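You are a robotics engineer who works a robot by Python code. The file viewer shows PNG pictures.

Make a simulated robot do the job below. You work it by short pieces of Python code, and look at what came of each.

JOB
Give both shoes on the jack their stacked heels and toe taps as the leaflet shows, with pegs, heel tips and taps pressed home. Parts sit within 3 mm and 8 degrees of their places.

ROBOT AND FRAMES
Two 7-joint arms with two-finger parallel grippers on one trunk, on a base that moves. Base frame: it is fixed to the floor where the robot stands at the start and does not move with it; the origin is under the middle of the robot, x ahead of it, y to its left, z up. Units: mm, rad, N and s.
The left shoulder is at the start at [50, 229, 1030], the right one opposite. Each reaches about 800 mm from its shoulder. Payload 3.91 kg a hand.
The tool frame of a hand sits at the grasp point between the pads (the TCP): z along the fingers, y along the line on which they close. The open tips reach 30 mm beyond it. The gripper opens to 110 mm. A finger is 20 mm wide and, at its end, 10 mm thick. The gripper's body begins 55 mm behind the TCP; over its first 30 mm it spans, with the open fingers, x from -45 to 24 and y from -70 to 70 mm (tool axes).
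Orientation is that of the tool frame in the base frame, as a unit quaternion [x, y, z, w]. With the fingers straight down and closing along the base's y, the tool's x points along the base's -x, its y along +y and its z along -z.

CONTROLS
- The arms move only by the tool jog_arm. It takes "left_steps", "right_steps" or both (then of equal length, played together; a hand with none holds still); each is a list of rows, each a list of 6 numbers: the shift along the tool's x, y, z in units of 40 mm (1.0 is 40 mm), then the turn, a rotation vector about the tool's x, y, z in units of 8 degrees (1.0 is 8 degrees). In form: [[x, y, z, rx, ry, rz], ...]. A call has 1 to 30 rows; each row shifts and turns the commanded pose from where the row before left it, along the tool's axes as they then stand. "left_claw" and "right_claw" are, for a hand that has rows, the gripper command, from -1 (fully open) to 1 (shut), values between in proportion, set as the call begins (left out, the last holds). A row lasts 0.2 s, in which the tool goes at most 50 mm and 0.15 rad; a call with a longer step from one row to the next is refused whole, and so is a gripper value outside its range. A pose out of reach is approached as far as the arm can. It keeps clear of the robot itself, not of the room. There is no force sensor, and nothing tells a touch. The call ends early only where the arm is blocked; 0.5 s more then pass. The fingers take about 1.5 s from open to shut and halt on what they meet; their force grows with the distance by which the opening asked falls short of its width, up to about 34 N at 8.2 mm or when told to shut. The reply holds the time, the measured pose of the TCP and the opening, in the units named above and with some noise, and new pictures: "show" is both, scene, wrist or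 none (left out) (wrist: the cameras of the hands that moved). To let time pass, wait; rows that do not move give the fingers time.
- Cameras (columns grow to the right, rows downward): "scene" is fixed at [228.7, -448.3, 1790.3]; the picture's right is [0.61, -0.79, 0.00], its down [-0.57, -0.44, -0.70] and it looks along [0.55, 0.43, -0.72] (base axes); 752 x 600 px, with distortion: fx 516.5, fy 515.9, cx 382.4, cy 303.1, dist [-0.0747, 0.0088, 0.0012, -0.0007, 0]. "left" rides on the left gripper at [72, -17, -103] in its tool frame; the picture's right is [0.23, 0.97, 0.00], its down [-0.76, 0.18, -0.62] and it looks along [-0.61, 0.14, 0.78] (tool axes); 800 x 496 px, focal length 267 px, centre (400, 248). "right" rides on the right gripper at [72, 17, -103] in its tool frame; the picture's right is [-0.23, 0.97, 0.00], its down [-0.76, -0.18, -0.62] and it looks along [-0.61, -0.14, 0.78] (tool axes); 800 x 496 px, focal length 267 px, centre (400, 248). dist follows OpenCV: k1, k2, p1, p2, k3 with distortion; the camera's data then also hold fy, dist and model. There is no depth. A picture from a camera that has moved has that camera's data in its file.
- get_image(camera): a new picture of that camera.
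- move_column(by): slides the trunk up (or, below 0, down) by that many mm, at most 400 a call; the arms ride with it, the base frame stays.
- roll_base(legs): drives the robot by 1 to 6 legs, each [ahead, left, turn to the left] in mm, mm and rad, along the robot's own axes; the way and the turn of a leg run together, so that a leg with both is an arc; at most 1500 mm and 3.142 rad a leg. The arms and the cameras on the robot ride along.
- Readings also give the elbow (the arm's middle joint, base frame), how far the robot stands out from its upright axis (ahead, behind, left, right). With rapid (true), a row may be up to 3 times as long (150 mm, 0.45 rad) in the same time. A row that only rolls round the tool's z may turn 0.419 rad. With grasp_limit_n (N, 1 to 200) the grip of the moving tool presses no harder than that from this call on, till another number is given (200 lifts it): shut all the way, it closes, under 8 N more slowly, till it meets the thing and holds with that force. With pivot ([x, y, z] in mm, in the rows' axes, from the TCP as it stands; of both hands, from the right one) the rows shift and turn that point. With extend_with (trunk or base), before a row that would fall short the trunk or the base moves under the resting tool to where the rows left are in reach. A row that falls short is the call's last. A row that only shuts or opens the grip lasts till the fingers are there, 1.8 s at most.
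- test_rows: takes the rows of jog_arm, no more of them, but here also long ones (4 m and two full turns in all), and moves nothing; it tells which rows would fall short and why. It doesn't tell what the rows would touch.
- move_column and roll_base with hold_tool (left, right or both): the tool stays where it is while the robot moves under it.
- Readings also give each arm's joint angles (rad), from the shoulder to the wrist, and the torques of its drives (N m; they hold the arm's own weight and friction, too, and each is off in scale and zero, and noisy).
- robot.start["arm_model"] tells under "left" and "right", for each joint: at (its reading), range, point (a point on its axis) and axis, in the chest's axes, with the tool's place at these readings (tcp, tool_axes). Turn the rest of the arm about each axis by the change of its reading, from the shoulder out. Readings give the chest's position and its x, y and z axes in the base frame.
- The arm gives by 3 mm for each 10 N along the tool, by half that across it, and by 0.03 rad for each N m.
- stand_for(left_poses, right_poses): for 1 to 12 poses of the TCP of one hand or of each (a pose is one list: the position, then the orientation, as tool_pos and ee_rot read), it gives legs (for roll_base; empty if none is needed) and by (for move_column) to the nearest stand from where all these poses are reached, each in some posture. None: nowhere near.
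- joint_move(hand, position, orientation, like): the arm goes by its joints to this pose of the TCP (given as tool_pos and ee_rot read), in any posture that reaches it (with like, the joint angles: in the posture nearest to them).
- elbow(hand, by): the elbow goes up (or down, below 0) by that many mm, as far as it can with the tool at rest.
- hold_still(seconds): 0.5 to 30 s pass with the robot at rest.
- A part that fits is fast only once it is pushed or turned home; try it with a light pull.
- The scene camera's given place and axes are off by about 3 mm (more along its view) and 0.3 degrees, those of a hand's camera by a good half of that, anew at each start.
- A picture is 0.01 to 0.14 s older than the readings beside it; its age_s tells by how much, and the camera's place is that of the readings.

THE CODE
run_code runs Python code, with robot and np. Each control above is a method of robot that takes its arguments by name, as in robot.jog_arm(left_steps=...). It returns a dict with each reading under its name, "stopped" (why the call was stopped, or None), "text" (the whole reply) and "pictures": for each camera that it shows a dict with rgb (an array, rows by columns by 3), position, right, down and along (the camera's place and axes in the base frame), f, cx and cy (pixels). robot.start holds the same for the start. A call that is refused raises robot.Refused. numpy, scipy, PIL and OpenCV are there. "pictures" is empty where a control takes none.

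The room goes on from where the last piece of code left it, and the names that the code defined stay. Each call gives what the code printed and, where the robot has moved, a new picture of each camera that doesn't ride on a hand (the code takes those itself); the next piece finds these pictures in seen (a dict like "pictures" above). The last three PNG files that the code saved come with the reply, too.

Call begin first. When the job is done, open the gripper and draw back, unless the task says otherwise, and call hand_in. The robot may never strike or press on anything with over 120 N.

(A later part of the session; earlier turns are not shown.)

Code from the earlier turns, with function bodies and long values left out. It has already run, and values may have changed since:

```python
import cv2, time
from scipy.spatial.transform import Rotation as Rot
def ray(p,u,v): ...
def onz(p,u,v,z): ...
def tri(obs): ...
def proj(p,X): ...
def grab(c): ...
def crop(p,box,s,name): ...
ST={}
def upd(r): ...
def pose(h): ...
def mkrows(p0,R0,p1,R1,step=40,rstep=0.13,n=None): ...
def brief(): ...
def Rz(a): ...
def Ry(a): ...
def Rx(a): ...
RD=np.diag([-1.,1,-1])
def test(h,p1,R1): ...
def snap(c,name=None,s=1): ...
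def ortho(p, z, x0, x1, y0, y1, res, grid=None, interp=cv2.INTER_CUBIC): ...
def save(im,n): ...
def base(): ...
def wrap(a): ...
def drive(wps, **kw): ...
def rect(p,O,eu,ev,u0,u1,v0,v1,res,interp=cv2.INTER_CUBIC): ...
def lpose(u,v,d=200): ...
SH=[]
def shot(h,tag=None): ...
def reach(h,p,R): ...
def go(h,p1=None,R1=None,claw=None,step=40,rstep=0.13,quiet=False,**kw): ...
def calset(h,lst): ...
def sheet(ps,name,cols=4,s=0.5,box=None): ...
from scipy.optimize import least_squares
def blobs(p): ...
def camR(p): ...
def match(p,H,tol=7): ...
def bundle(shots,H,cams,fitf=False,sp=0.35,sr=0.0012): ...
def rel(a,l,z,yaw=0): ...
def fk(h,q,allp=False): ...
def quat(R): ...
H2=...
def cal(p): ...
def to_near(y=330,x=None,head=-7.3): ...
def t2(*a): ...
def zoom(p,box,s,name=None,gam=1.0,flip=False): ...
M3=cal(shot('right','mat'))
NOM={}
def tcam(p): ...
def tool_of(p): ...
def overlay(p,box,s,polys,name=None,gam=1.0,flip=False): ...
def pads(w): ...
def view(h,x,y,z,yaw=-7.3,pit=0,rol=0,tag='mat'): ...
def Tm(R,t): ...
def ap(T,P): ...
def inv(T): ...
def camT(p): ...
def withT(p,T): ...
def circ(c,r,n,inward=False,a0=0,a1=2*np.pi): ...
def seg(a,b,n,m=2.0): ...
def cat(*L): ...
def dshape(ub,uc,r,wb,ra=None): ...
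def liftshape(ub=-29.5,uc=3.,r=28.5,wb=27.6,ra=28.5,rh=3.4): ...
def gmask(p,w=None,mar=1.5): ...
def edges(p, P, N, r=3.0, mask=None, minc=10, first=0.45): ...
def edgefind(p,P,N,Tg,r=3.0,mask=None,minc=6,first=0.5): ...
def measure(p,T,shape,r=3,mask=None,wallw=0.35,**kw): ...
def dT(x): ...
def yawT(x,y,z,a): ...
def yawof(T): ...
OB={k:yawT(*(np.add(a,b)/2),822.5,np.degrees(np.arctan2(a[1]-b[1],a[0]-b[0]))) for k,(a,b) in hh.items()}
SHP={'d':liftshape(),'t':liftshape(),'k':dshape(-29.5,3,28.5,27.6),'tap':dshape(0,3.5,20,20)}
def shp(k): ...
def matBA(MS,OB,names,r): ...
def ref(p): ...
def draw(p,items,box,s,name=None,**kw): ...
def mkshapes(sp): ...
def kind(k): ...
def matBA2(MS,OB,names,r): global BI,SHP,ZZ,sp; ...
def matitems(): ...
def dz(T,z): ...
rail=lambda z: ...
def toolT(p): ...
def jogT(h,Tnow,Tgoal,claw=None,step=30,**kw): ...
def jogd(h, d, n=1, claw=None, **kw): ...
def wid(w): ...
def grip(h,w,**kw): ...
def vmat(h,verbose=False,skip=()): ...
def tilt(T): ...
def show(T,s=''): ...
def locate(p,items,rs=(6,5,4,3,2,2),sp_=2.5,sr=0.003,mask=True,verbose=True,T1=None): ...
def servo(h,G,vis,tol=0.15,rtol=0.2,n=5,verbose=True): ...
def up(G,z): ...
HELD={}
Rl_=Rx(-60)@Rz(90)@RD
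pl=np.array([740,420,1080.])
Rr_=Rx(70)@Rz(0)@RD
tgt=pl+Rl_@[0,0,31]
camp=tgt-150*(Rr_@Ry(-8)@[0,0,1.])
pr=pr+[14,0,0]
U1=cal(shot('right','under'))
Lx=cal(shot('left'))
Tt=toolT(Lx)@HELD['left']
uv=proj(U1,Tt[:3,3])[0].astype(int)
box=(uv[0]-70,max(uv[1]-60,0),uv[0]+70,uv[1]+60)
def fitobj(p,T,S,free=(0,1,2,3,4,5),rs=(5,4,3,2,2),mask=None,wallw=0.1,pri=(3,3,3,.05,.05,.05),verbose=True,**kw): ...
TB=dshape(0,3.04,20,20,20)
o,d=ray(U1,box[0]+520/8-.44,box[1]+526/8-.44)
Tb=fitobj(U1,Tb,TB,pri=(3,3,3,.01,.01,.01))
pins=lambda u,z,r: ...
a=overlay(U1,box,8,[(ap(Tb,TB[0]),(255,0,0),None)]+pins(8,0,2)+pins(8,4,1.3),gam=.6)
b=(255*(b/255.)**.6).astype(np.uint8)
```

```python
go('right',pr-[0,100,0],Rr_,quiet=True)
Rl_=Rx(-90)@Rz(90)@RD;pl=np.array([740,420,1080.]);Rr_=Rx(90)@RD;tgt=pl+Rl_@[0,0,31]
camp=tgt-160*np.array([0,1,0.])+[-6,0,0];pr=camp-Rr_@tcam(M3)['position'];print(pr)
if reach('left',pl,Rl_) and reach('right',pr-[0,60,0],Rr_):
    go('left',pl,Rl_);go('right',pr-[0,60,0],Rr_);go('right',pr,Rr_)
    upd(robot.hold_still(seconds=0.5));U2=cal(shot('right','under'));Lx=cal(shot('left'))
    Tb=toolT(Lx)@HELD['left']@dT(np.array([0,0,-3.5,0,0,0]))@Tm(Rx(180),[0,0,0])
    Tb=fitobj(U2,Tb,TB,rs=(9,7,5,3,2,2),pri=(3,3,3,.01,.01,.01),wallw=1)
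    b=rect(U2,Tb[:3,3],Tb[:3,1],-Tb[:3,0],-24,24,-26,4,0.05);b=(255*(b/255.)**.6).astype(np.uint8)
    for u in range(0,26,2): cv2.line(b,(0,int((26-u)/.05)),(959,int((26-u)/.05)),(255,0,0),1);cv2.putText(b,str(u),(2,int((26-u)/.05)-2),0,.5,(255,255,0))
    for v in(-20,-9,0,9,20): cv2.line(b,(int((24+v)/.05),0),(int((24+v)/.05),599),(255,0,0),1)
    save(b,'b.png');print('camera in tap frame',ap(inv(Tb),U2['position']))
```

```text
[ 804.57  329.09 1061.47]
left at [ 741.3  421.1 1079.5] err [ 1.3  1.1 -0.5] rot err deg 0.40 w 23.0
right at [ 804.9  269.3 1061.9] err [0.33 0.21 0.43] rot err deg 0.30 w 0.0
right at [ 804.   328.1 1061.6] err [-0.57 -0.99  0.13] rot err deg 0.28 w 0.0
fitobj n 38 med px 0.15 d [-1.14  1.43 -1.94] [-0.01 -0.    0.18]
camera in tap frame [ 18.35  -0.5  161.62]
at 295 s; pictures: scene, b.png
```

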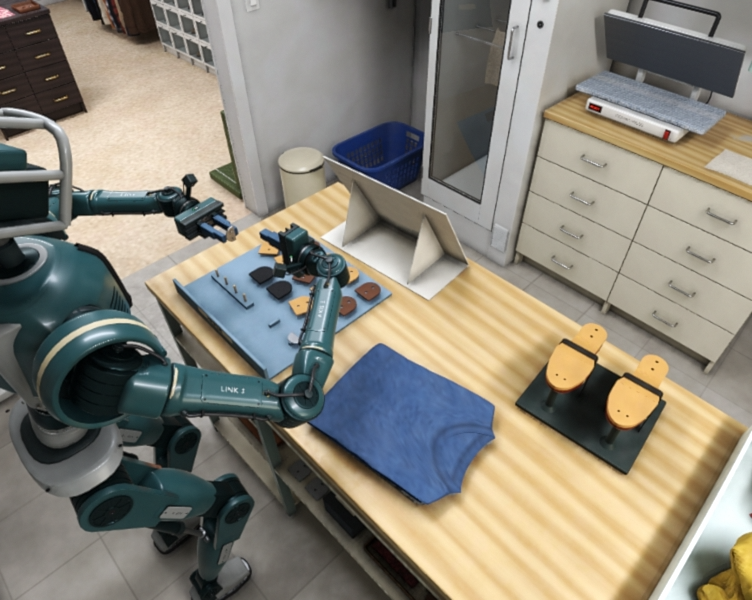

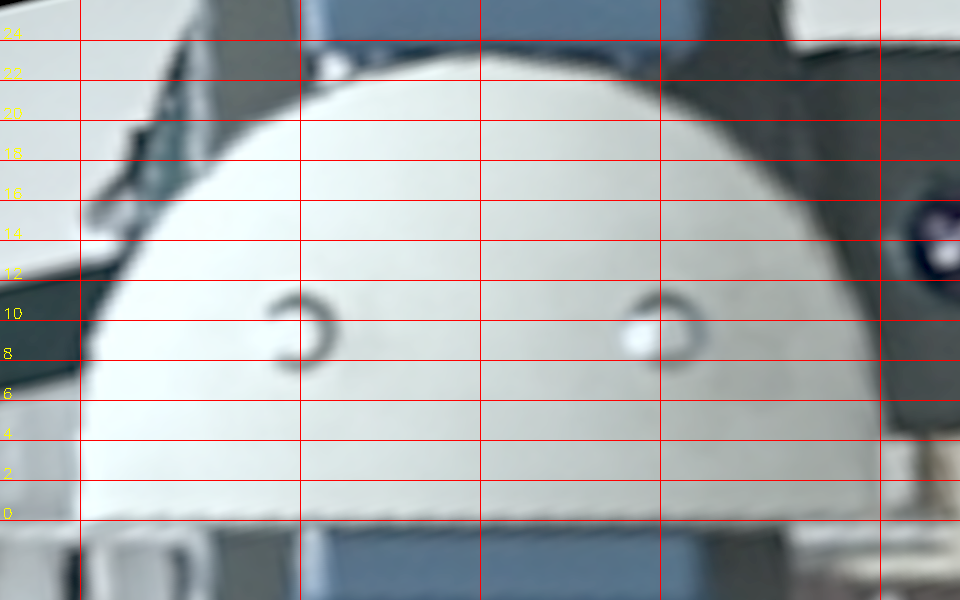

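```python
for h in NOM: NOM[h]=(NOM[h][0]+[1.3,0,0],NOM[h][1])
HELD['left']=dT(np.array([1.3,0,0,0,0,0]))@HELD['left']
go('right',pr-[0,140,0],Rr_,quiet=True)
go('left',[720,540,1120],Rz(82.5)@RD)
go('right',[750,230,1000],Rz(-97.5)@RD,claw=wid(38))
c=ap(OB['tap2'],[11.5,0,0]);Gt=Tm(Rz(yawof(OB['tap2'])+90)@RD,[c[0],c[1],821.9+30.5])
go('right',up(Gt,30)[:3,3],Gt[:3,:3])
q,T=servo('right',up(Gt,10),vmat)
q,T=servo('right',Gt,vmat)
draw(q,matitems(),(280,110,520,280),5,'a.png',gam=.7);brief()
```

```text
left at [ 719.3  540.6 1119.5] err [-0.7  0.6 -0.5] rot err deg 0.26 w 23.0
right at [ 749.  229. 1000.] err [-1. -1.  0.] rot err deg 0.40 w 37.9
right at [750.  241.4 881.2] err [ 1.58 -1.5  -1.2 ] rot err deg 0.47 w 37.9
servo right iters 4 err [-0.08 -0.26 -0.19] rot 0.57 fit n 199 px 0.13
servo right iters 4 err [-0.16  0.2   0.3 ] rot 0.37 fit n 191 px 0.11
t 312.9 base [307.8, 388.9, -0.132] chest [311.3, 389.9, 1180.1] out [507.0, 295.0, 523.0, 415.0] stop None
  left [719.3, 540.4, 1119.3] [-0.66, 0.752, -0.002, -0.003] w 23.0 q [1.859, 0.909, -1.475, 2.012, -1.264, 1.778, -0.422] el [617.6, 813.5, 1241.3]
  right [747.5, 241.7, 852.7] [0.75, 0.661, 0.003, 0.002] w 37.9 q [1.244, 0.485, -1.578, 1.639, -1.876, 1.428, -0.401] el [576.7, -6.9, 1087.9]
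at 313 s; pictures: scene, a.png
```

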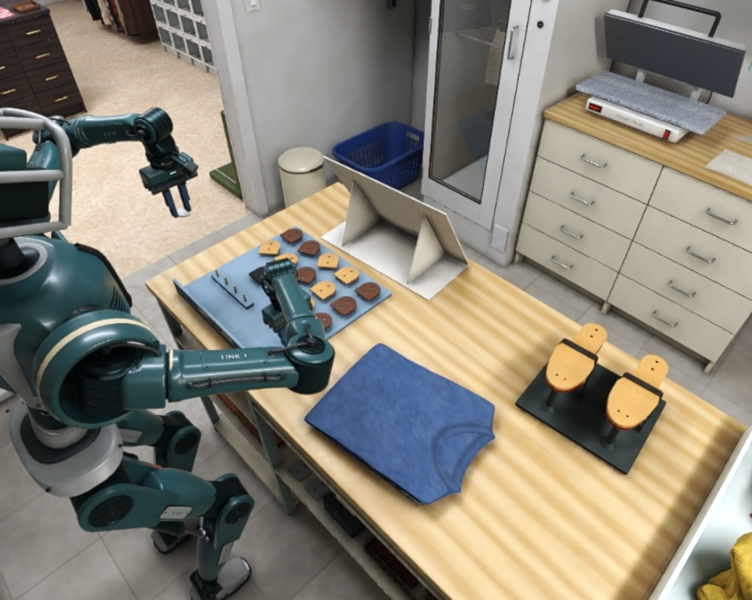

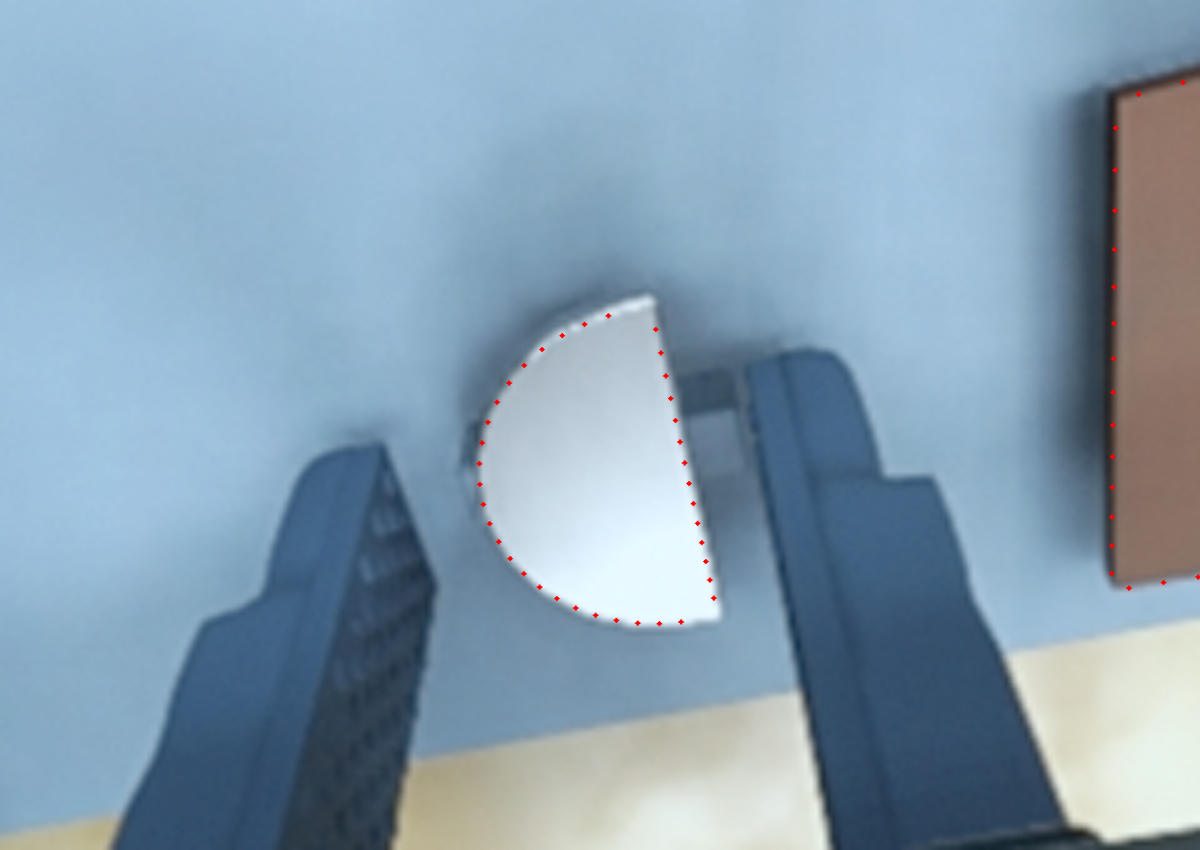

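```python
print(grip('right',28));print(grip('right',0,grasp_limit_n=12))
if abs(ST['right_grip_width']-23)<1.2:
    print(grip('right',0,grasp_limit_n=25))
    q1,T=vmat('right',True,skip=['tap2']);show(T);HELD['right']=inv(T)@OB['tap2']
    jogd('right',[0,0,-15],3);q2,T=vmat('right',True,skip=['tap2'])
    jogd('right',[0,0,-45],3);q3,T=vmat('right',True,skip=['tap2']);print(ST['right_grip_width'],HELD['right'])
    save(np.hstack([draw(tcam(x),[(HELD['right'],shp('tap'))],(350,150,450,255),5,gam=.9) for x in(q1,q2,q3)]),'a.png')
    tap2_T=OB.pop('tap2')
```

```text
28.1
23.0
22.8
locate: n 153 med px 0.12 shift [0.83 1.47 1.41] rot [-0.25 -0.12 -0.09]
 pos [748.52 242.71 852.39] yaw -97.23 tilt [ 0.17 -0.01]
locate: n 165 med px 0.10 shift [1.11 0.65 0.75] rot [-0.23 -0.22 -0.  ]
locate: n 214 med px 0.10 shift [ 2.91  1.08 -0.47] rot [-0.39 -0.05  0.  ]
22.8 [[ 0.01 -1.    0.    0.11]
 [-1.   -0.01  0.   11.3 ]
 [-0.   -0.   -1.   27.16]
 [ 0.    0.    0.    1.  ]]
at 320 s; pictures: scene, a.png
```

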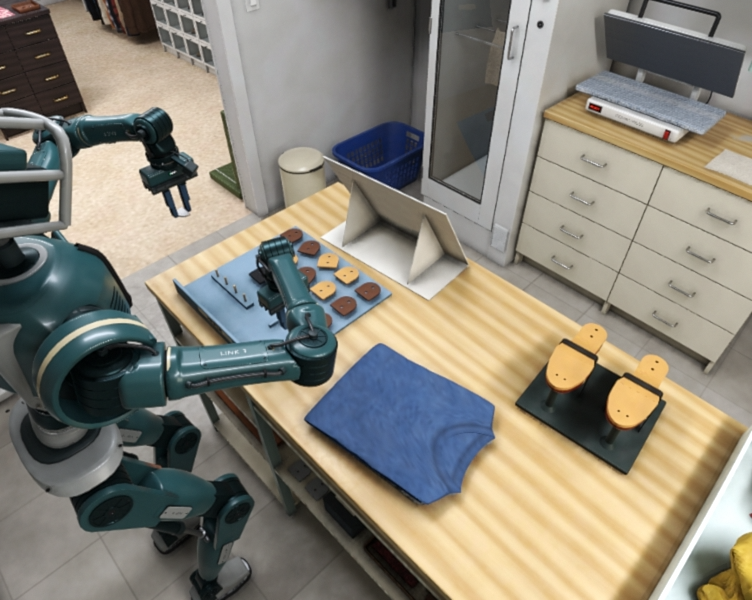

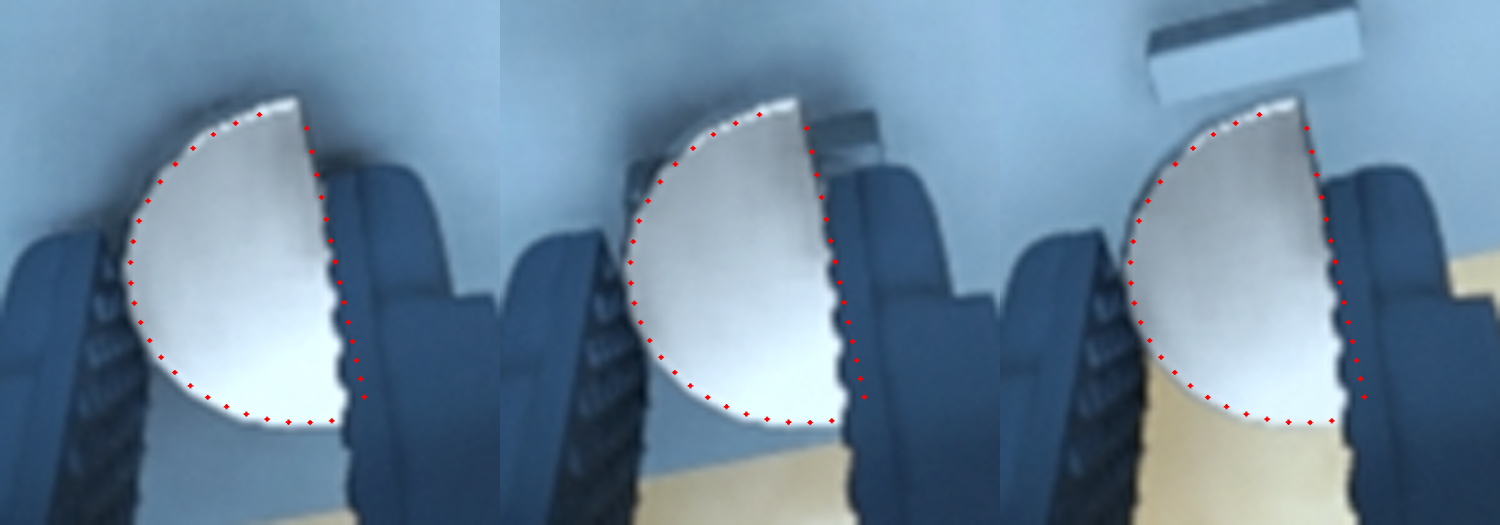

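```python
def go2(pl=None,pr=None,claws={},step=40,rstep=0.13):
    G={'left':pl,'right':pr};n=1
    for h in G:
        if G[h] is not None: n=max(n,len(mkrows(*pose(h),np.array(G[h][0],float),G[h][1],step,rstep)))
    rows={h:mkrows(*pose(h),np.array(G[h][0],float),G[h][1],n=n) for h in G if G[h] is not None}
    for i in range(0,n,30):
        a={h+'_steps':rows[h][i:i+30] for h in rows};a.update({h+'_claw':c for h,c in claws.items()})
        r=upd(robot.jog_arm(**a))
        if r['stopped']: print('STOP',r['stopped']);return False
    return True
def to_far(y=-440,x=1500,head=172.7):
    r=drive([(250,base()[1]+10,-7.3),(270,1080,-97.3),(None,None,172.7)])
    if r['stopped']: return r
    r=drive([(700,1110,None),(1600,1010,None),(1770,880,None)])
    if r['stopped']: return r
    r=drive([(1700,y+60,172.7)])
    if r['stopped']: return r
    return drive([(x,y,head)])
go2(rel(380,200,1170,90),rel(380,-200,1170,-90))
r=to_far();brief()
CS=[cal(p) for p in SH if p['tag']=='cal']
save(np.hstack([ortho(CS[8],951,890,1050,-410,-280,0.25,20),ortho(CS[9],951,890,1050,-545,-415,0.25,20)]),'a.png')
save(np.hstack([ortho(CS[1],917,1040,1180,-410,-280,0.25,20),ortho(CS[2],917,1040,1180,-560,-430,0.25,20)]),'b.png')
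```

```text
base [ 265.4 1077.4] head 174.6 stop None
base [1779.8  876. ] head 174.3 stop None
base [1706.9 -371.5] head 173.1 stop None
base [1500.8 -440.7] head 172.7 stop None
t 359.4 base [1498.8, -441.4, 3.013] chest [1500.8, -440.7, 1180.1] out [439.0, 295.0, 515.0, 516.0] stop None
  left [1099.0, -588.9, 1169.4] [0.749, 0.662, -0.001, -0.002] w 23.0 q [1.986, 0.869, -1.466, 1.946, -1.159, 1.85, -0.417] el [1197.6, -858.7, 1269.4]
  right [1146.3, -193.1, 1169.3] [-0.66, 0.752, -0.001, 0.001] w 22.8 q [1.974, 0.867, -1.459, 1.932, -1.161, 1.859, -0.429] el [1312.4, 43.7, 1268.0]
at 359 s; pictures: scene, a.png, b.png
```

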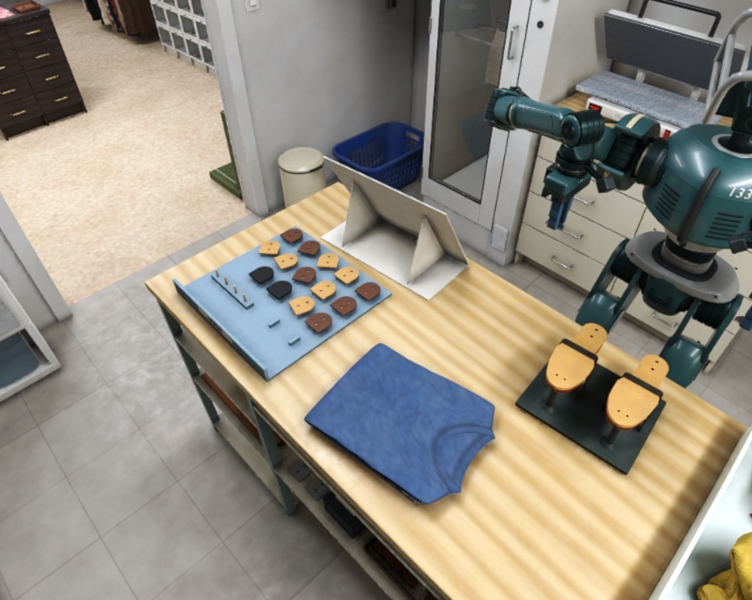

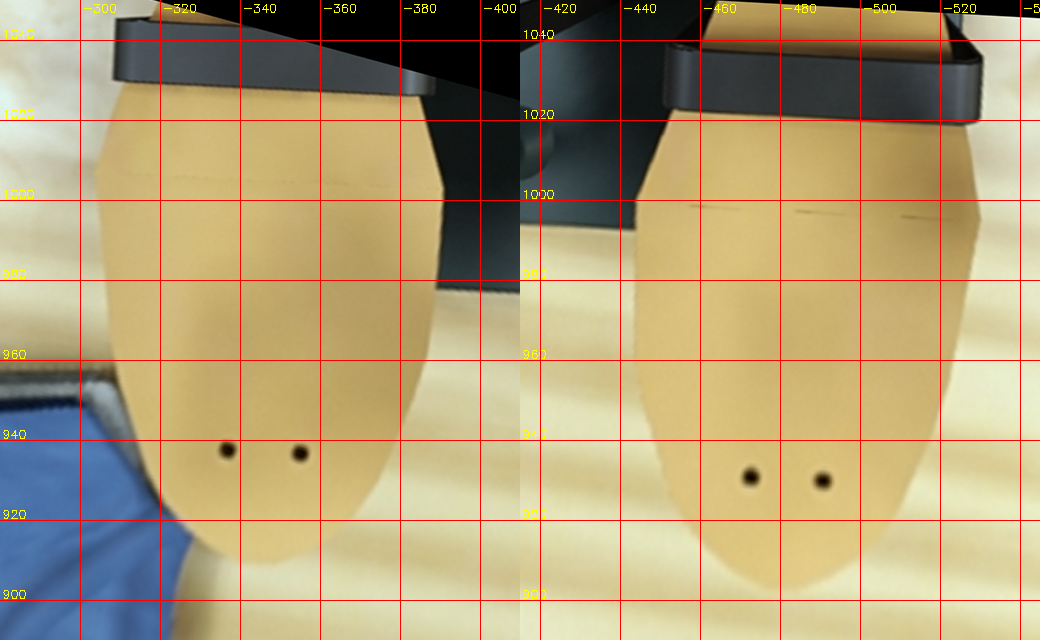

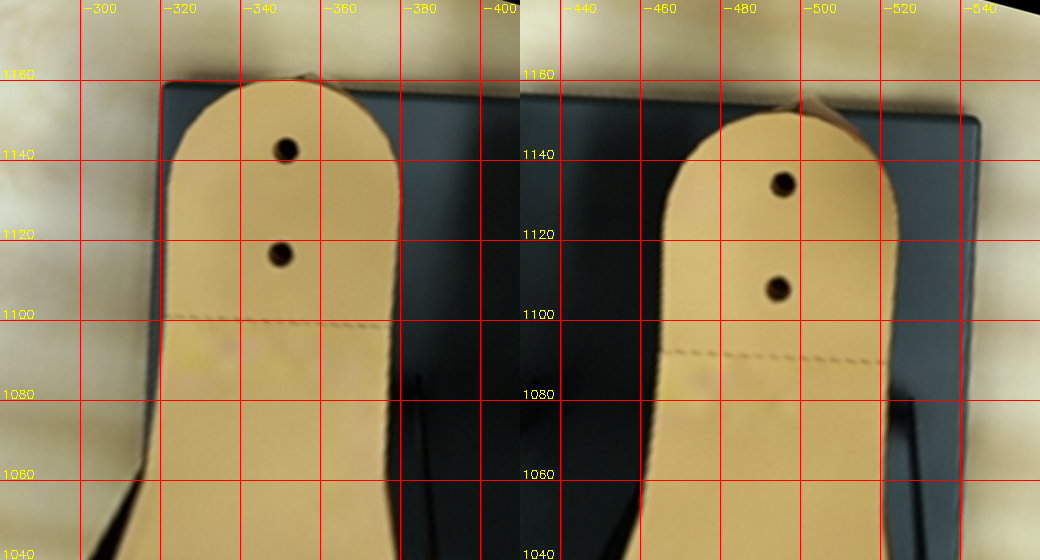

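```python
from scipy.interpolate import splprep,splev
pa=np.array([(97,175),(102,260),(110,340),(125,410),(147,470),(175,520),(205,550),(235,562),(258,564),(290,560),(320,546),(355,510),(390,450),(415,395),(432,330),(440,260),(443,190)],float)
pb=np.array([(636,200),(635,280),(636,360),(648,420),(662,480),(690,535),(730,572),(760,586),(785,589),(820,583),(860,560),(895,515),(925,455),(950,380),(968,300),(980,220)],float)
Hh={k:np.array(v) for k,v in H2.items()};YJ=-2.85
SO={s+'h':yawT(*((Hh[s+'h1']+Hh[s+'h2'])/2)[:2],917.0,YJ) for s in'AB'};SO.update({s+'t':yawT(*((Hh[s+'t1']+Hh[s+'t2'])/2)[:2],951.1,YJ+180) for s in'AB'})
def outline(pp,y0,T,n=56):
    W=np.c_[1050-.25*pp[:,1],y0-.25*pp[:,0],np.full(len(pp),T[2,3])];L=ap(inv(T),W)[:,:2]
    tck,_=splprep(L.T,s=1.5);u=np.linspace(.02,.98,n);P=np.array(splev(u,tck)).T;D=np.array(splev(u,tck,der=1)).T;D/=np.linalg.norm(D,axis=1)[:,None]
    N=np.c_[D[:,1],-D[:,0]];N*=np.sign(((P-P.mean(0))*N).sum(1))[:,None];return np.c_[P,0*u],np.c_[N,0*u]
OUT={'At':outline(pa,-280,SO['At']),'Bt':outline(pb-[520,0],-415,SO['Bt'])}
ho=dshape(-30,1.3,28.9,28,29.3);keep=np.r_[0:24,38:54];
for s in'AB': OUT[s+'h']=(ho[0][keep].copy(),ho[1][keep].copy())
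HO={'h':cat(circ([13,0,0],3.1,16,True),circ([-13,0,0],3.1,16,True)),'t':cat(circ([0,9,0],2.0,12,True),circ([0,-9,0],2.0,12,True))}
def shoeBA(CS,r):
    keys=list(SO);meas=[]
    for i,p in enumerate(CS):
        q=withT(p,p.get('Tc',camT(p)));m=gmask(p)
        for j,k in enumerate(keys):
            for typ,S in(('o',OUT[k]),('h',HO[k[1]])):
                idx,Q,n,w=measure(q,SO[k],S,r,m,wallw=0.1 if typ=='o' else 1,minc=5)
                if len(idx)>5: meas.append((i,k,typ,idx,Q,n,w))
    n=len(CS);sz=[len(OUT[k][0]) for k in keys];of=dict(zip(keys,np.cumsum([0]+sz[:-1])));no=sum(sz)
    def unpack(x):
        T={k:yawT(x[2*j],x[2*j+1],x[8] if k[1]=='h' else x[9],x[10]+(180 if k[1]=='t' else 0)) for j,k in enumerate(keys)}
        return T,x[11:13],x[13:13+no],x[13+no:].reshape(n,6)
    def f(x):
        T,dr,O,C=unpack(x);cams=[withT(p,camT(p)@dT(C[i])) for i,p in enumerate(CS)];res=[]
        for i,k,typ,idx,Q,nn,w in meas:
            if typ=='o': P=OUT[k][0][idx]+OUT[k][1][idx]*O[of[k]+idx][:,None]
            else: P=HO[k[1]][0][idx]+HO[k[1]][1][idx]*dr[int(k[1]=='t')]
            res.append(((proj(cams[i],ap(T[k],P))-Q)*nn).sum(1)*w/.4)
        return np.concatenate(res+[(C/[1,1,1,.0012,.0012,.0012]).ravel(),O/1.5])
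    x0=np.concatenate([np.array([SO[k][:2,3] for k in keys]).ravel(),[SO['Ah'][2,3],SO['At'][2,3],yawof(SO['Ah']),0,0],np.zeros(no)]+[p.get('dx',np.zeros(6)) for p in CS])
    s=least_squares(f,x0,loss='soft_l1' if r>2 else 'cauchy',f_scale=.7,x_scale='jac',max_nfev=8);T,dr,O,C=unpack(s.x)
    SO.update(T)
    for k in keys: OUT[k]=(OUT[k][0]+OUT[k][1]*O[of[k]:of[k]+len(OUT[k][0])][:,None],OUT[k][1])
    for j,k in enumerate('ht'): HO[k]=(HO[k][0]+HO[k][1]*dr[j],HO[k][1])
    for i,p in enumerate(CS): p['dx']=C[i];p['Tc']=camT(p)@dT(C[i])
    print('med px',np.median(abs(s.fun))*.4,len(s.fun),dr,O.std(),C.std(0)*[1,1,1,57,57,57])
for p in CS:
    ob=p['obs'];T0=camT(p)
    f=lambda x:np.concatenate([((proj(withT(p,T0@dT(x)),np.array([Hh[k] for k in ob]))-np.array(list(ob.values())))/.2).ravel(),x/[1,1,1,.001,.001,.001]])
    p['dx']=least_squares(f,np.zeros(6),x_scale='jac').x;p['Tc']=T0@dT(p['dx'])
t0=time.time()
for r in(3,2,2): shoeBA(CS,r)
print(time.time()-t0)
for k in SO: print(k,SO[k][:3,3],yawof(SO[k]))
print('hole radii',np.linalg.norm(HO['h'][0][0]-[13,0,0]),np.linalg.norm(HO['t'][0][0]-[0,9,0]))
def shoeitems(skip=()): return [(SO[k],OUT[k]) for k in SO if k not in skip]+[(SO[k],HO[k[1]]) for k in SO if k+'H' not in skip]
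draw(ref(CS[10]),shoeitems(),(150,0,700,280),2.8,'a.png');
```

```text
med px 0.10527876696994931 5580 [0.09 0.07] 0.7915401309526844 [0.64 0.55 0.67 0.01 0.02 0.04]
med px 0.08041856993741014 5598 [0.03 0.03] 0.08063586904193304 [0.63 0.64 0.73 0.14 0.09 0.08]
med px 0.07946488617354118 5596 [-0.  0.] 0.01236500892994167 [0.66 0.66 0.75 0.14 0.11 0.09]
87.2957603931427
Ah [1128.38 -351.27  917.25] -2.839806640734571
Bh [1121.22 -495.17  917.25] -2.839806640734571
At [ 936.97 -346.64  951.17] 177.16019335926543
Bt [ 930.48 -480.79  951.17] 177.16019335926543
hole radii 2.980248397795113 1.8928294895542828
at 359 s; pictures: a.png
```

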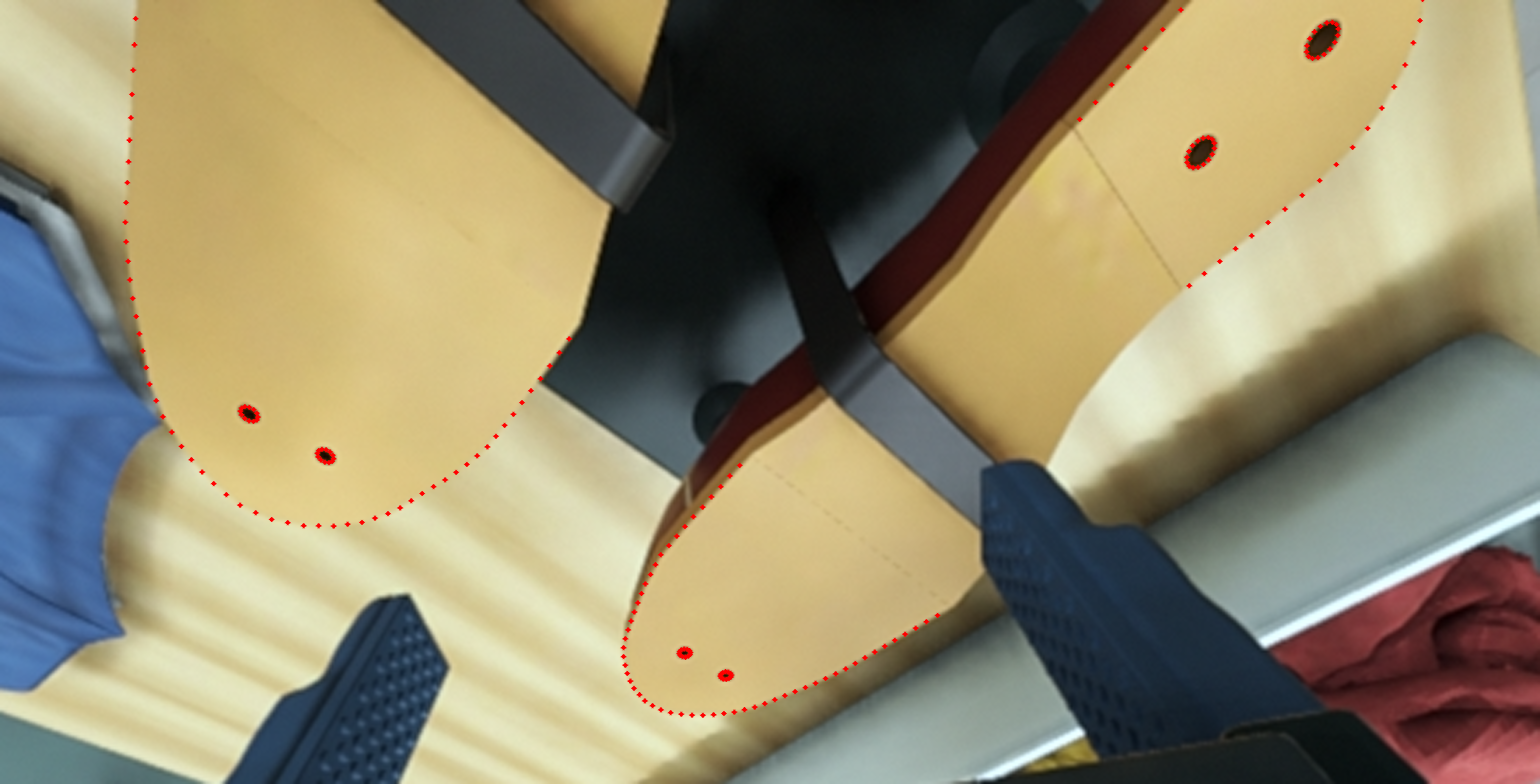

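```python
def tr(x,y,z): return Tm(np.eye(3),[x,y,z])
HS={'left':'tap','right':'tap'}
def hullmask(p,h):
    m=gmask(p).astype(np.uint8)
    if HS.get(h):
        P=SHP[HS[h]][0];P=np.vstack([P+[0,0,z] for z in(0,-8 if HS[h] in('tap','k') else -4)]) if HS[h]!='peg' else PEGH
        cv2.fillConvexPoly(m,cv2.convexHull(np.round(proj(tcam(p),ap(HELD[h],P))).astype(np.int32)),1);m=cv2.dilate(m,np.ones((3,3),np.uint8),iterations=3)
    return m>0
SKIP=set();EXTRA={}
def sitems(): return shoeitems(SKIP)+list(EXTRA.values())
LAST={}
def vshoe(h,verbose=False):
    upd(robot.hold_still(seconds=0.5));p=cal(shot(h,'shoe'));q=locate(p,sitems(),mask=hullmask(p,h),verbose=verbose);return q,toolT(q)
GA=SO['At']@tr(-9.55,0,3.5)@inv(HELD['right']);show(GA)
go('right',[1050,-260,1120],Rz(-5)@RD)
print(test('right',up(GA,60)[:3,3],GA[:3,:3])['text'])
```

```text
pos [ 935.13 -346.73  981.8 ] yaw -92.54 tilt [0.17 0.  ]
right at [1049.9 -260.7 1120.9] err [-0.1 -0.7  0.9] rot err deg 0.29 w 22.8
every row is in reach
at 362 s; pictures: scene
```

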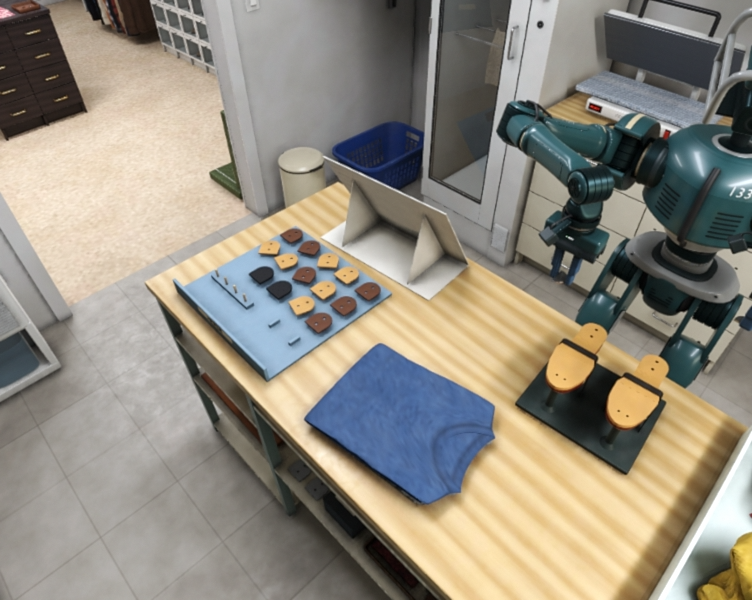

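```python
go('right',up(GA,60)[:3,3],GA[:3,:3])
q,T=vshoe('right',True);show(T);brief()
draw(q,sitems()+[(T@HELD['right'],shp('tap'))],(150,0,800,330),2.4,'a.png')
Hn=fitobj(tcam(q),HELD['right'],SHP['tap'],free=(0,1,5),rs=(2.5,2,2),mask=gmask(q,mar=0))
Hm=fitobj(tcam(q3),HELD['right'],SHP['tap'],free=(0,1,5),rs=(2.5,2,2),mask=gmask(q,mar=0))
bot=lambda Hx:(Hx@tr(0,0,-3.5),TB)
save(np.hstack([draw(tcam(q),[(Hx,shp('tap'))],(360,155,440,245),9) for Hx in(HELD['right'],Hn)]),'b.png')
```

```text
right at [ 936.  -345.7 1040.4] err [ 0.87  1.03 -1.4 ] rot err deg 0.50 w 22.8
locate: n 179 med px 0.19 shift [-0.83 -1.22 -0.74] rot [ 0.06 -0.01  0.04]
 pos [ 934.55 -345.37 1040.44] yaw -92.51 tilt [0.57 0.14]
t 365.5 base [1498.5, -441.5, 3.013] chest [1500.7, -439.8, 1180.2] out [631.0, 295.0, 515.0, 298.0] stop None
  left [1097.2, -588.2, 1169.6] [0.75, 0.661, -0.001, -0.003] w 23.0 q [1.984, 0.869, -1.468, 1.948, -1.159, 1.85, -0.417] el [1197.6, -858.7, 1269.4]
  right [936.1, -345.4, 1040.7] [0.722, 0.692, 0.005, 0.003] w 22.8 q [1.796, 0.054, -1.852, 0.909, -1.223, 1.51, 2.299] el [1179.0, -170.2, 1245.6]
fitobj n 18 med px 0.08 d [0.45 0.54 0.  ] [0. 0. 0.]
fitobj n 20 med px 0.09 d [0.34 0.26 0.  ] [0.   0.   0.27]
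at 365 s; pictures: scene, a.png, b.png
```

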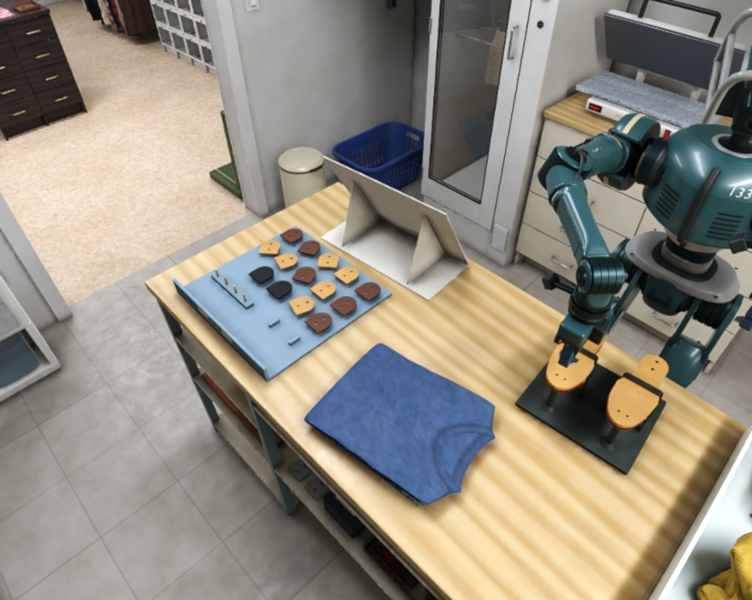

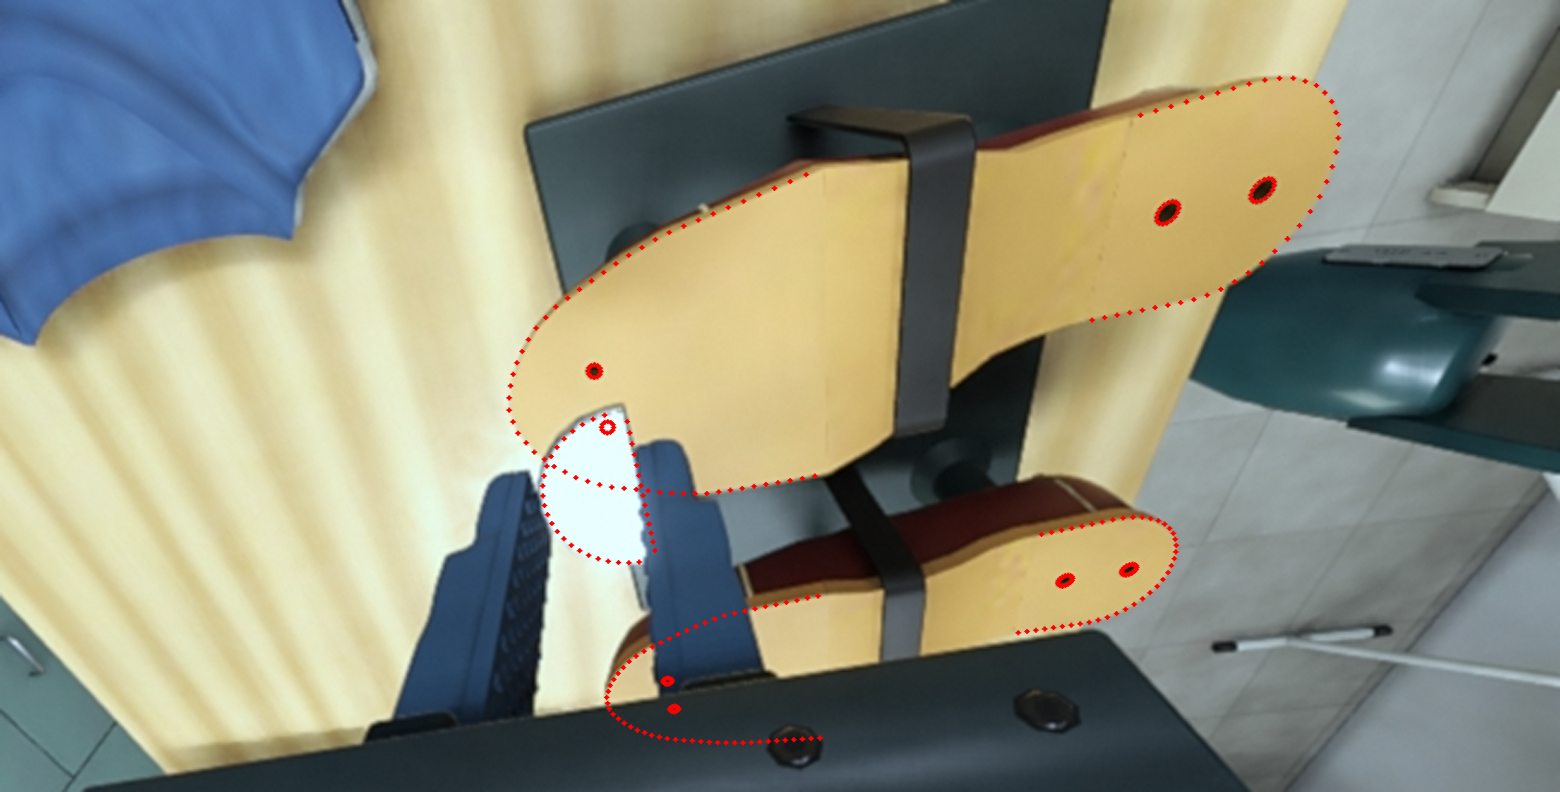

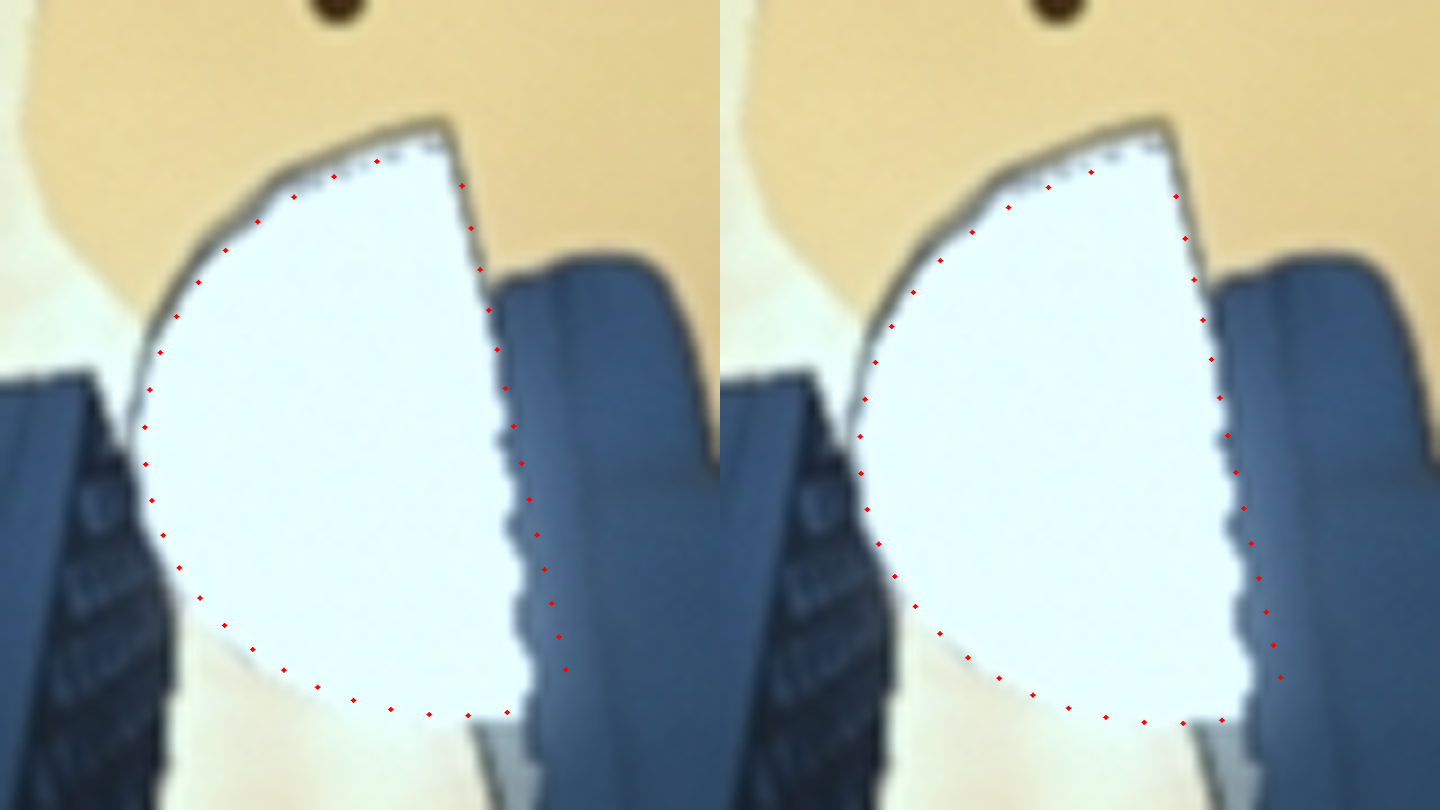

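```python
HELD['right']=HELD['right']@tr(0.3,0.1,0)
def perr(h,T,P):
    # error of the held part against its goal pose P, in the goal's axes
    E=inv(P)@T@HELD[h];return E[:3,3],np.degrees(Rot.from_matrix(E[:3,:3]).as_rotvec())
def servo2(h,P,vis,tol=0.12,rtol=0.3,n=7,ztol=0.4,verbose=True):
    for i in range(n):
        q,T=vis(h);e,re=perr(h,T,P)
        if verbose>1: print('  ',i,e,re,'fit %d %.2f'%q['q'])
        rok=np.abs(re).max()<rtol
        if (np.linalg.norm(e[:2])<tol and abs(e[2])<ztol and rok) or i==n-1: break
        G=P@inv(HELD[h])
        if rok or i>=n-3: G=T.copy();G[:3,3]-=P[:3,:3]@e
        jogT(h,T,G)
    if verbose: print('servo',h,'iters',i,'err',e,'rot',re,'fit n %d px %.2f'%q['q'])
    return q,T
HELD['right']=HELD['right']@tr(9.55,0,0);SHP['tapc']=(SHP['tap'][0]-[9.55,0,0],SHP['tap'][1]);HS['right']='tapc'
HELD['left']=HELD['left']@tr(9.55,0,0);HS['left']='tapc'
PA=SO['At']@tr(0,0,3.5)
q,T=servo2('right',PA@tr(0,0,25),vshoe,tol=.5,verbose=2)
q,T=servo2('right',PA@tr(0,0,7),vshoe,verbose=2)
draw(q,sitems()+[(T@HELD['right'],SHP['tapc'])],(200,0,800,300),2.6,'a.png');
```

```text
0 [ 0.7  -1.39 33.89] [-0.21  0.39  0.07] fit 179 0.17
   1 [ 0.46 -0.79 -0.04] [ 0.35 -0.01 -0.49] fit 120 0.18
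   2 [-0.35 -0.18  0.49] [-0.12 -0.5  -0.06] fit 115 0.14
   3 [0.03 0.65 0.64] [-0.11  0.09  0.38] fit 116 0.14
   4 [ 0.51 -0.08 -1.02] [-0.04  0.34  0.01] fit 118 0.19
   5 [-0.31  0.6   0.17] [-0.04  0.26 -0.04] fit 118 0.14
   6 [ 0.56 -0.06 -0.33] [-0.01  0.37 -0.  ] fit 117 0.18
servo right iters 6 err [ 0.56 -0.06 -0.33] rot [-0.01  0.37 -0.  ] fit n 117 px 0.18
   0 [ 0.5  -0.03 17.77] [-0.02  0.34  0.  ] fit 117 0.21
   1 [-0.08 -1.05  0.76] [-0.26 -0.7  -0.25] fit 99 0.14
   2 [-0.45  0.95 -0.71] [ 0.29  0.33 -0.02] fit 99 0.15
   3 [-0.02 -0.28  0.66] [-0.11 -0.17 -0.17] fit 99 0.14
   4 [ 0.01 -0.2   0.6 ] [-0.12 -0.15 -0.16] fit 101 0.15
   5 [ 0.33  0.26 -1.14] [-0.14  0.07 -0.02] fit 99 0.16
   6 [-0.77 -0.97  0.62] [-0.18 -0.23 -0.21] fit 99 0.14
servo right iters 6 err [-0.77 -0.97  0.62] rot [-0.18 -0.23 -0.21] fit n 99 px 0.14
at 379 s; pictures: scene, a.png
```

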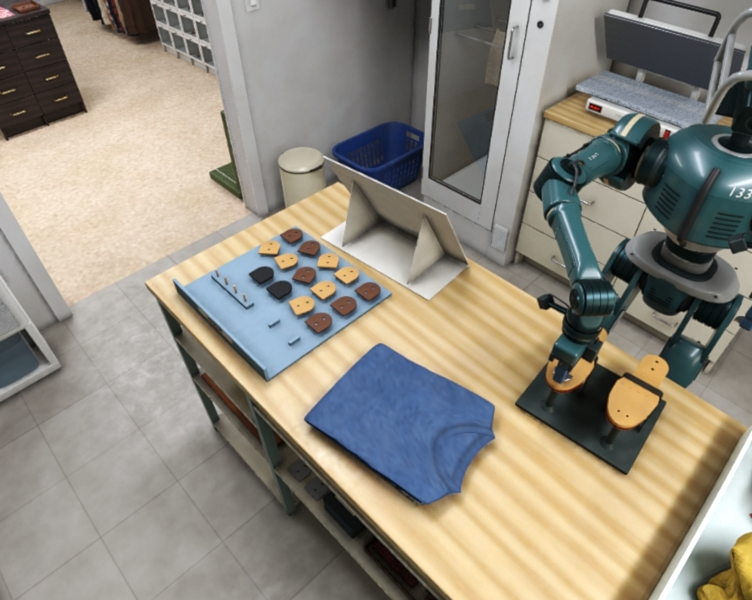

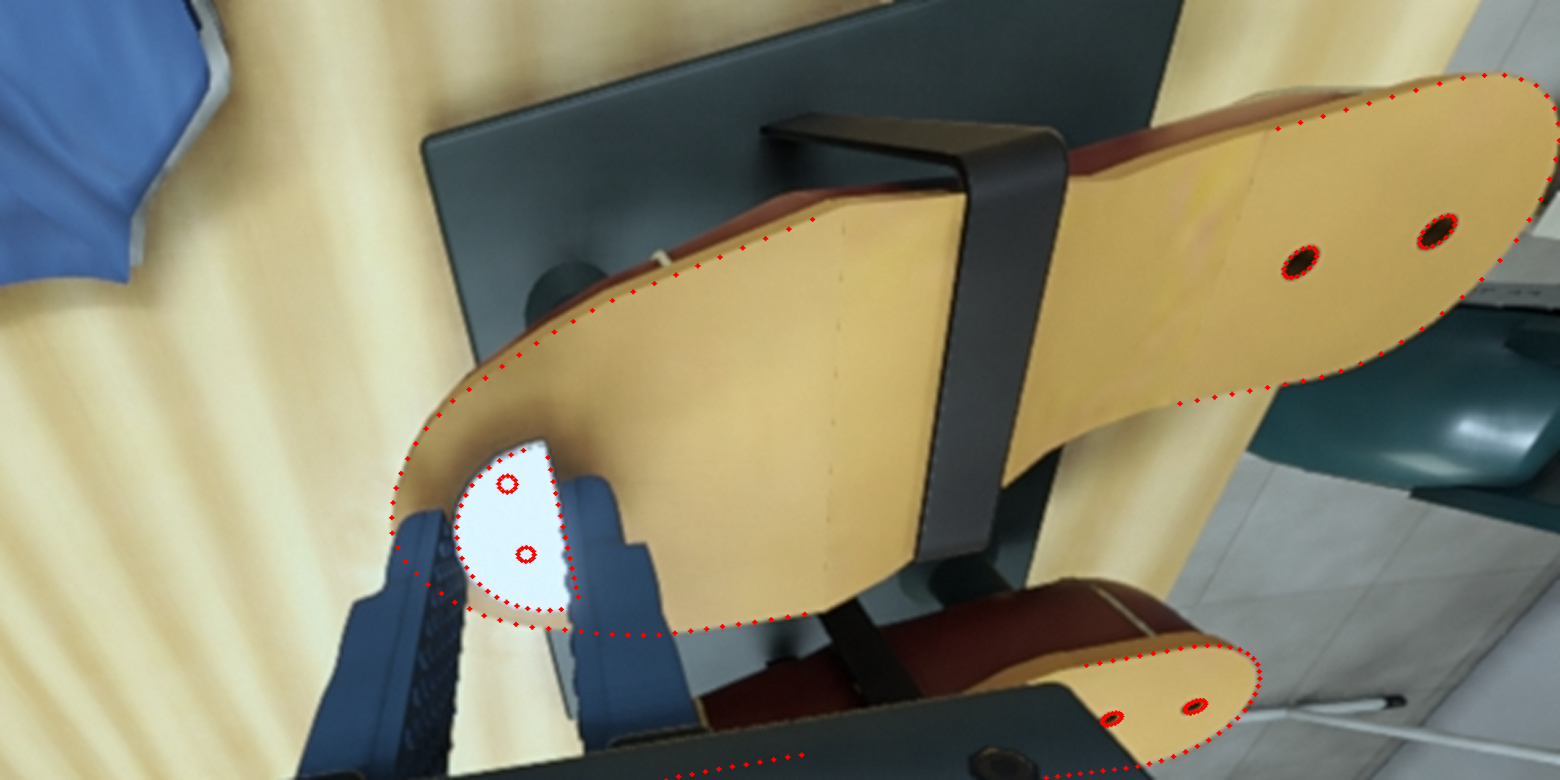

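```python
jogd('right',[0,0,-6])
def pe(s=''):
    q,T=vshoe('right');e,re=perr('right',T,PA);print(s,e,re,'read',perr('right',Tm(pose('right')[1],pose('right')[0]),PA)[0],ST['t']);return e
for i in range(3): pe('rest')
for d in [(0.3,0,0)]*4+[(-0.3,0,0)]*4+[(0,0.3,0)]*4+[(0,-0.3,0)]*4+[(0,0,0)]*2:
    jogd('right',d);pe(str(d))
```

```text
rest [-0.65 -0.82 14.1 ] [-0.1  -0.16 -0.14] read [-0.77  0.04 13.2 ] 379.6
rest [-0.69 -0.88 13.91] [-0.1  -0.16 -0.16] read [-0.8  0.  13. ] 380.1
rest [-0.75 -0.94 14.08] [-0.11 -0.2  -0.18] read [-0.9 -0.  13. ] 380.6
(0.3, 0, 0) [-0.73 -0.9  14.08] [-0.11 -0.2  -0.17] read [-0.77  0.14 13.1 ] 381.3
(0.3, 0, 0) [-0.73 -0.91 14.08] [-0.11 -0.2  -0.18] read [-0.77  0.14 13.1 ] 382.1
(0.3, 0, 0) [-0.7  -0.88 14.03] [-0.1  -0.18 -0.17] read [-0.77  0.14 13.1 ] 382.9
(0.3, 0, 0) [-0.76 -0.93 14.12] [-0.11 -0.22 -0.19] read [-0.77  0.14 13.1 ] 383.7
(-0.3, 0, 0) [-0.73 -0.9  14.09] [-0.11 -0.2  -0.18] read [-0.77  0.14 13.1 ] 384.5
(-0.3, 0, 0) [-0.7  -0.88 14.06] [-0.1  -0.18 -0.16] read [-0.77  0.14 13.1 ] 385.3
(-0.3, 0, 0) [-0.73 -0.92 14.1 ] [-0.11 -0.2  -0.18] read [-0.77  0.14 13.1 ] 386.1
(-0.3, 0, 0) [-0.72 -0.89 14.08] [-0.11 -0.19 -0.17] read [-0.77  0.14 13.1 ] 386.9
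(0, 0.3, 0) [-0.73 -0.9  14.07] [-0.11 -0.19 -0.17] read [-0.77  0.14 13.1 ] 387.7
(0, 0.3, 0) [-0.72 -0.91 14.07] [-0.11 -0.19 -0.17] read [-0.77  0.14 13.1 ] 388.5
(0, 0.3, 0) [-0.71 -0.89 14.06] [-0.11 -0.19 -0.17] read [-0.77  0.14 13.1 ] 389.3
(0, 0.3, 0) [-2.04 -0.9  13.96] [-0.19 -0.18 -0.21] read [-2.2   0.67 11.8 ] 390.2
(0, -0.3, 0) [-2.19 -0.79 13.88] [-0.19 -0.19 -0.21] read [-2.24  0.73 11.7 ] 391.0
(0, -0.3, 0) [-2.17 -0.76 13.85] [-0.19 -0.18 -0.2 ] read [-2.2   0.77 11.7 ] 391.8
(0, -0.3, 0) [-1.41 -0.6  14.17] [-0.22 -0.24 -0.21] read [-1.14  0.68 13.6 ] 392.8
(0, -0.3, 0) [-1.38 -0.68 14.25] [-0.24 -0.26 -0.22] read [-1.1   0.62 13.6 ] 393.6
(0, 0, 0) [-0.06 -0.68 13.8 ] [-0.16 -0.14 -0.12] read [-0.84  0.7  13.4 ] 394.4
(0, 0, 0) [-0.44 -0.6  13.66] [-0.16 -0.19 -0.16] read [-1.2   0.72 13.3 ] 395.3
at 395 s; pictures: scene
```

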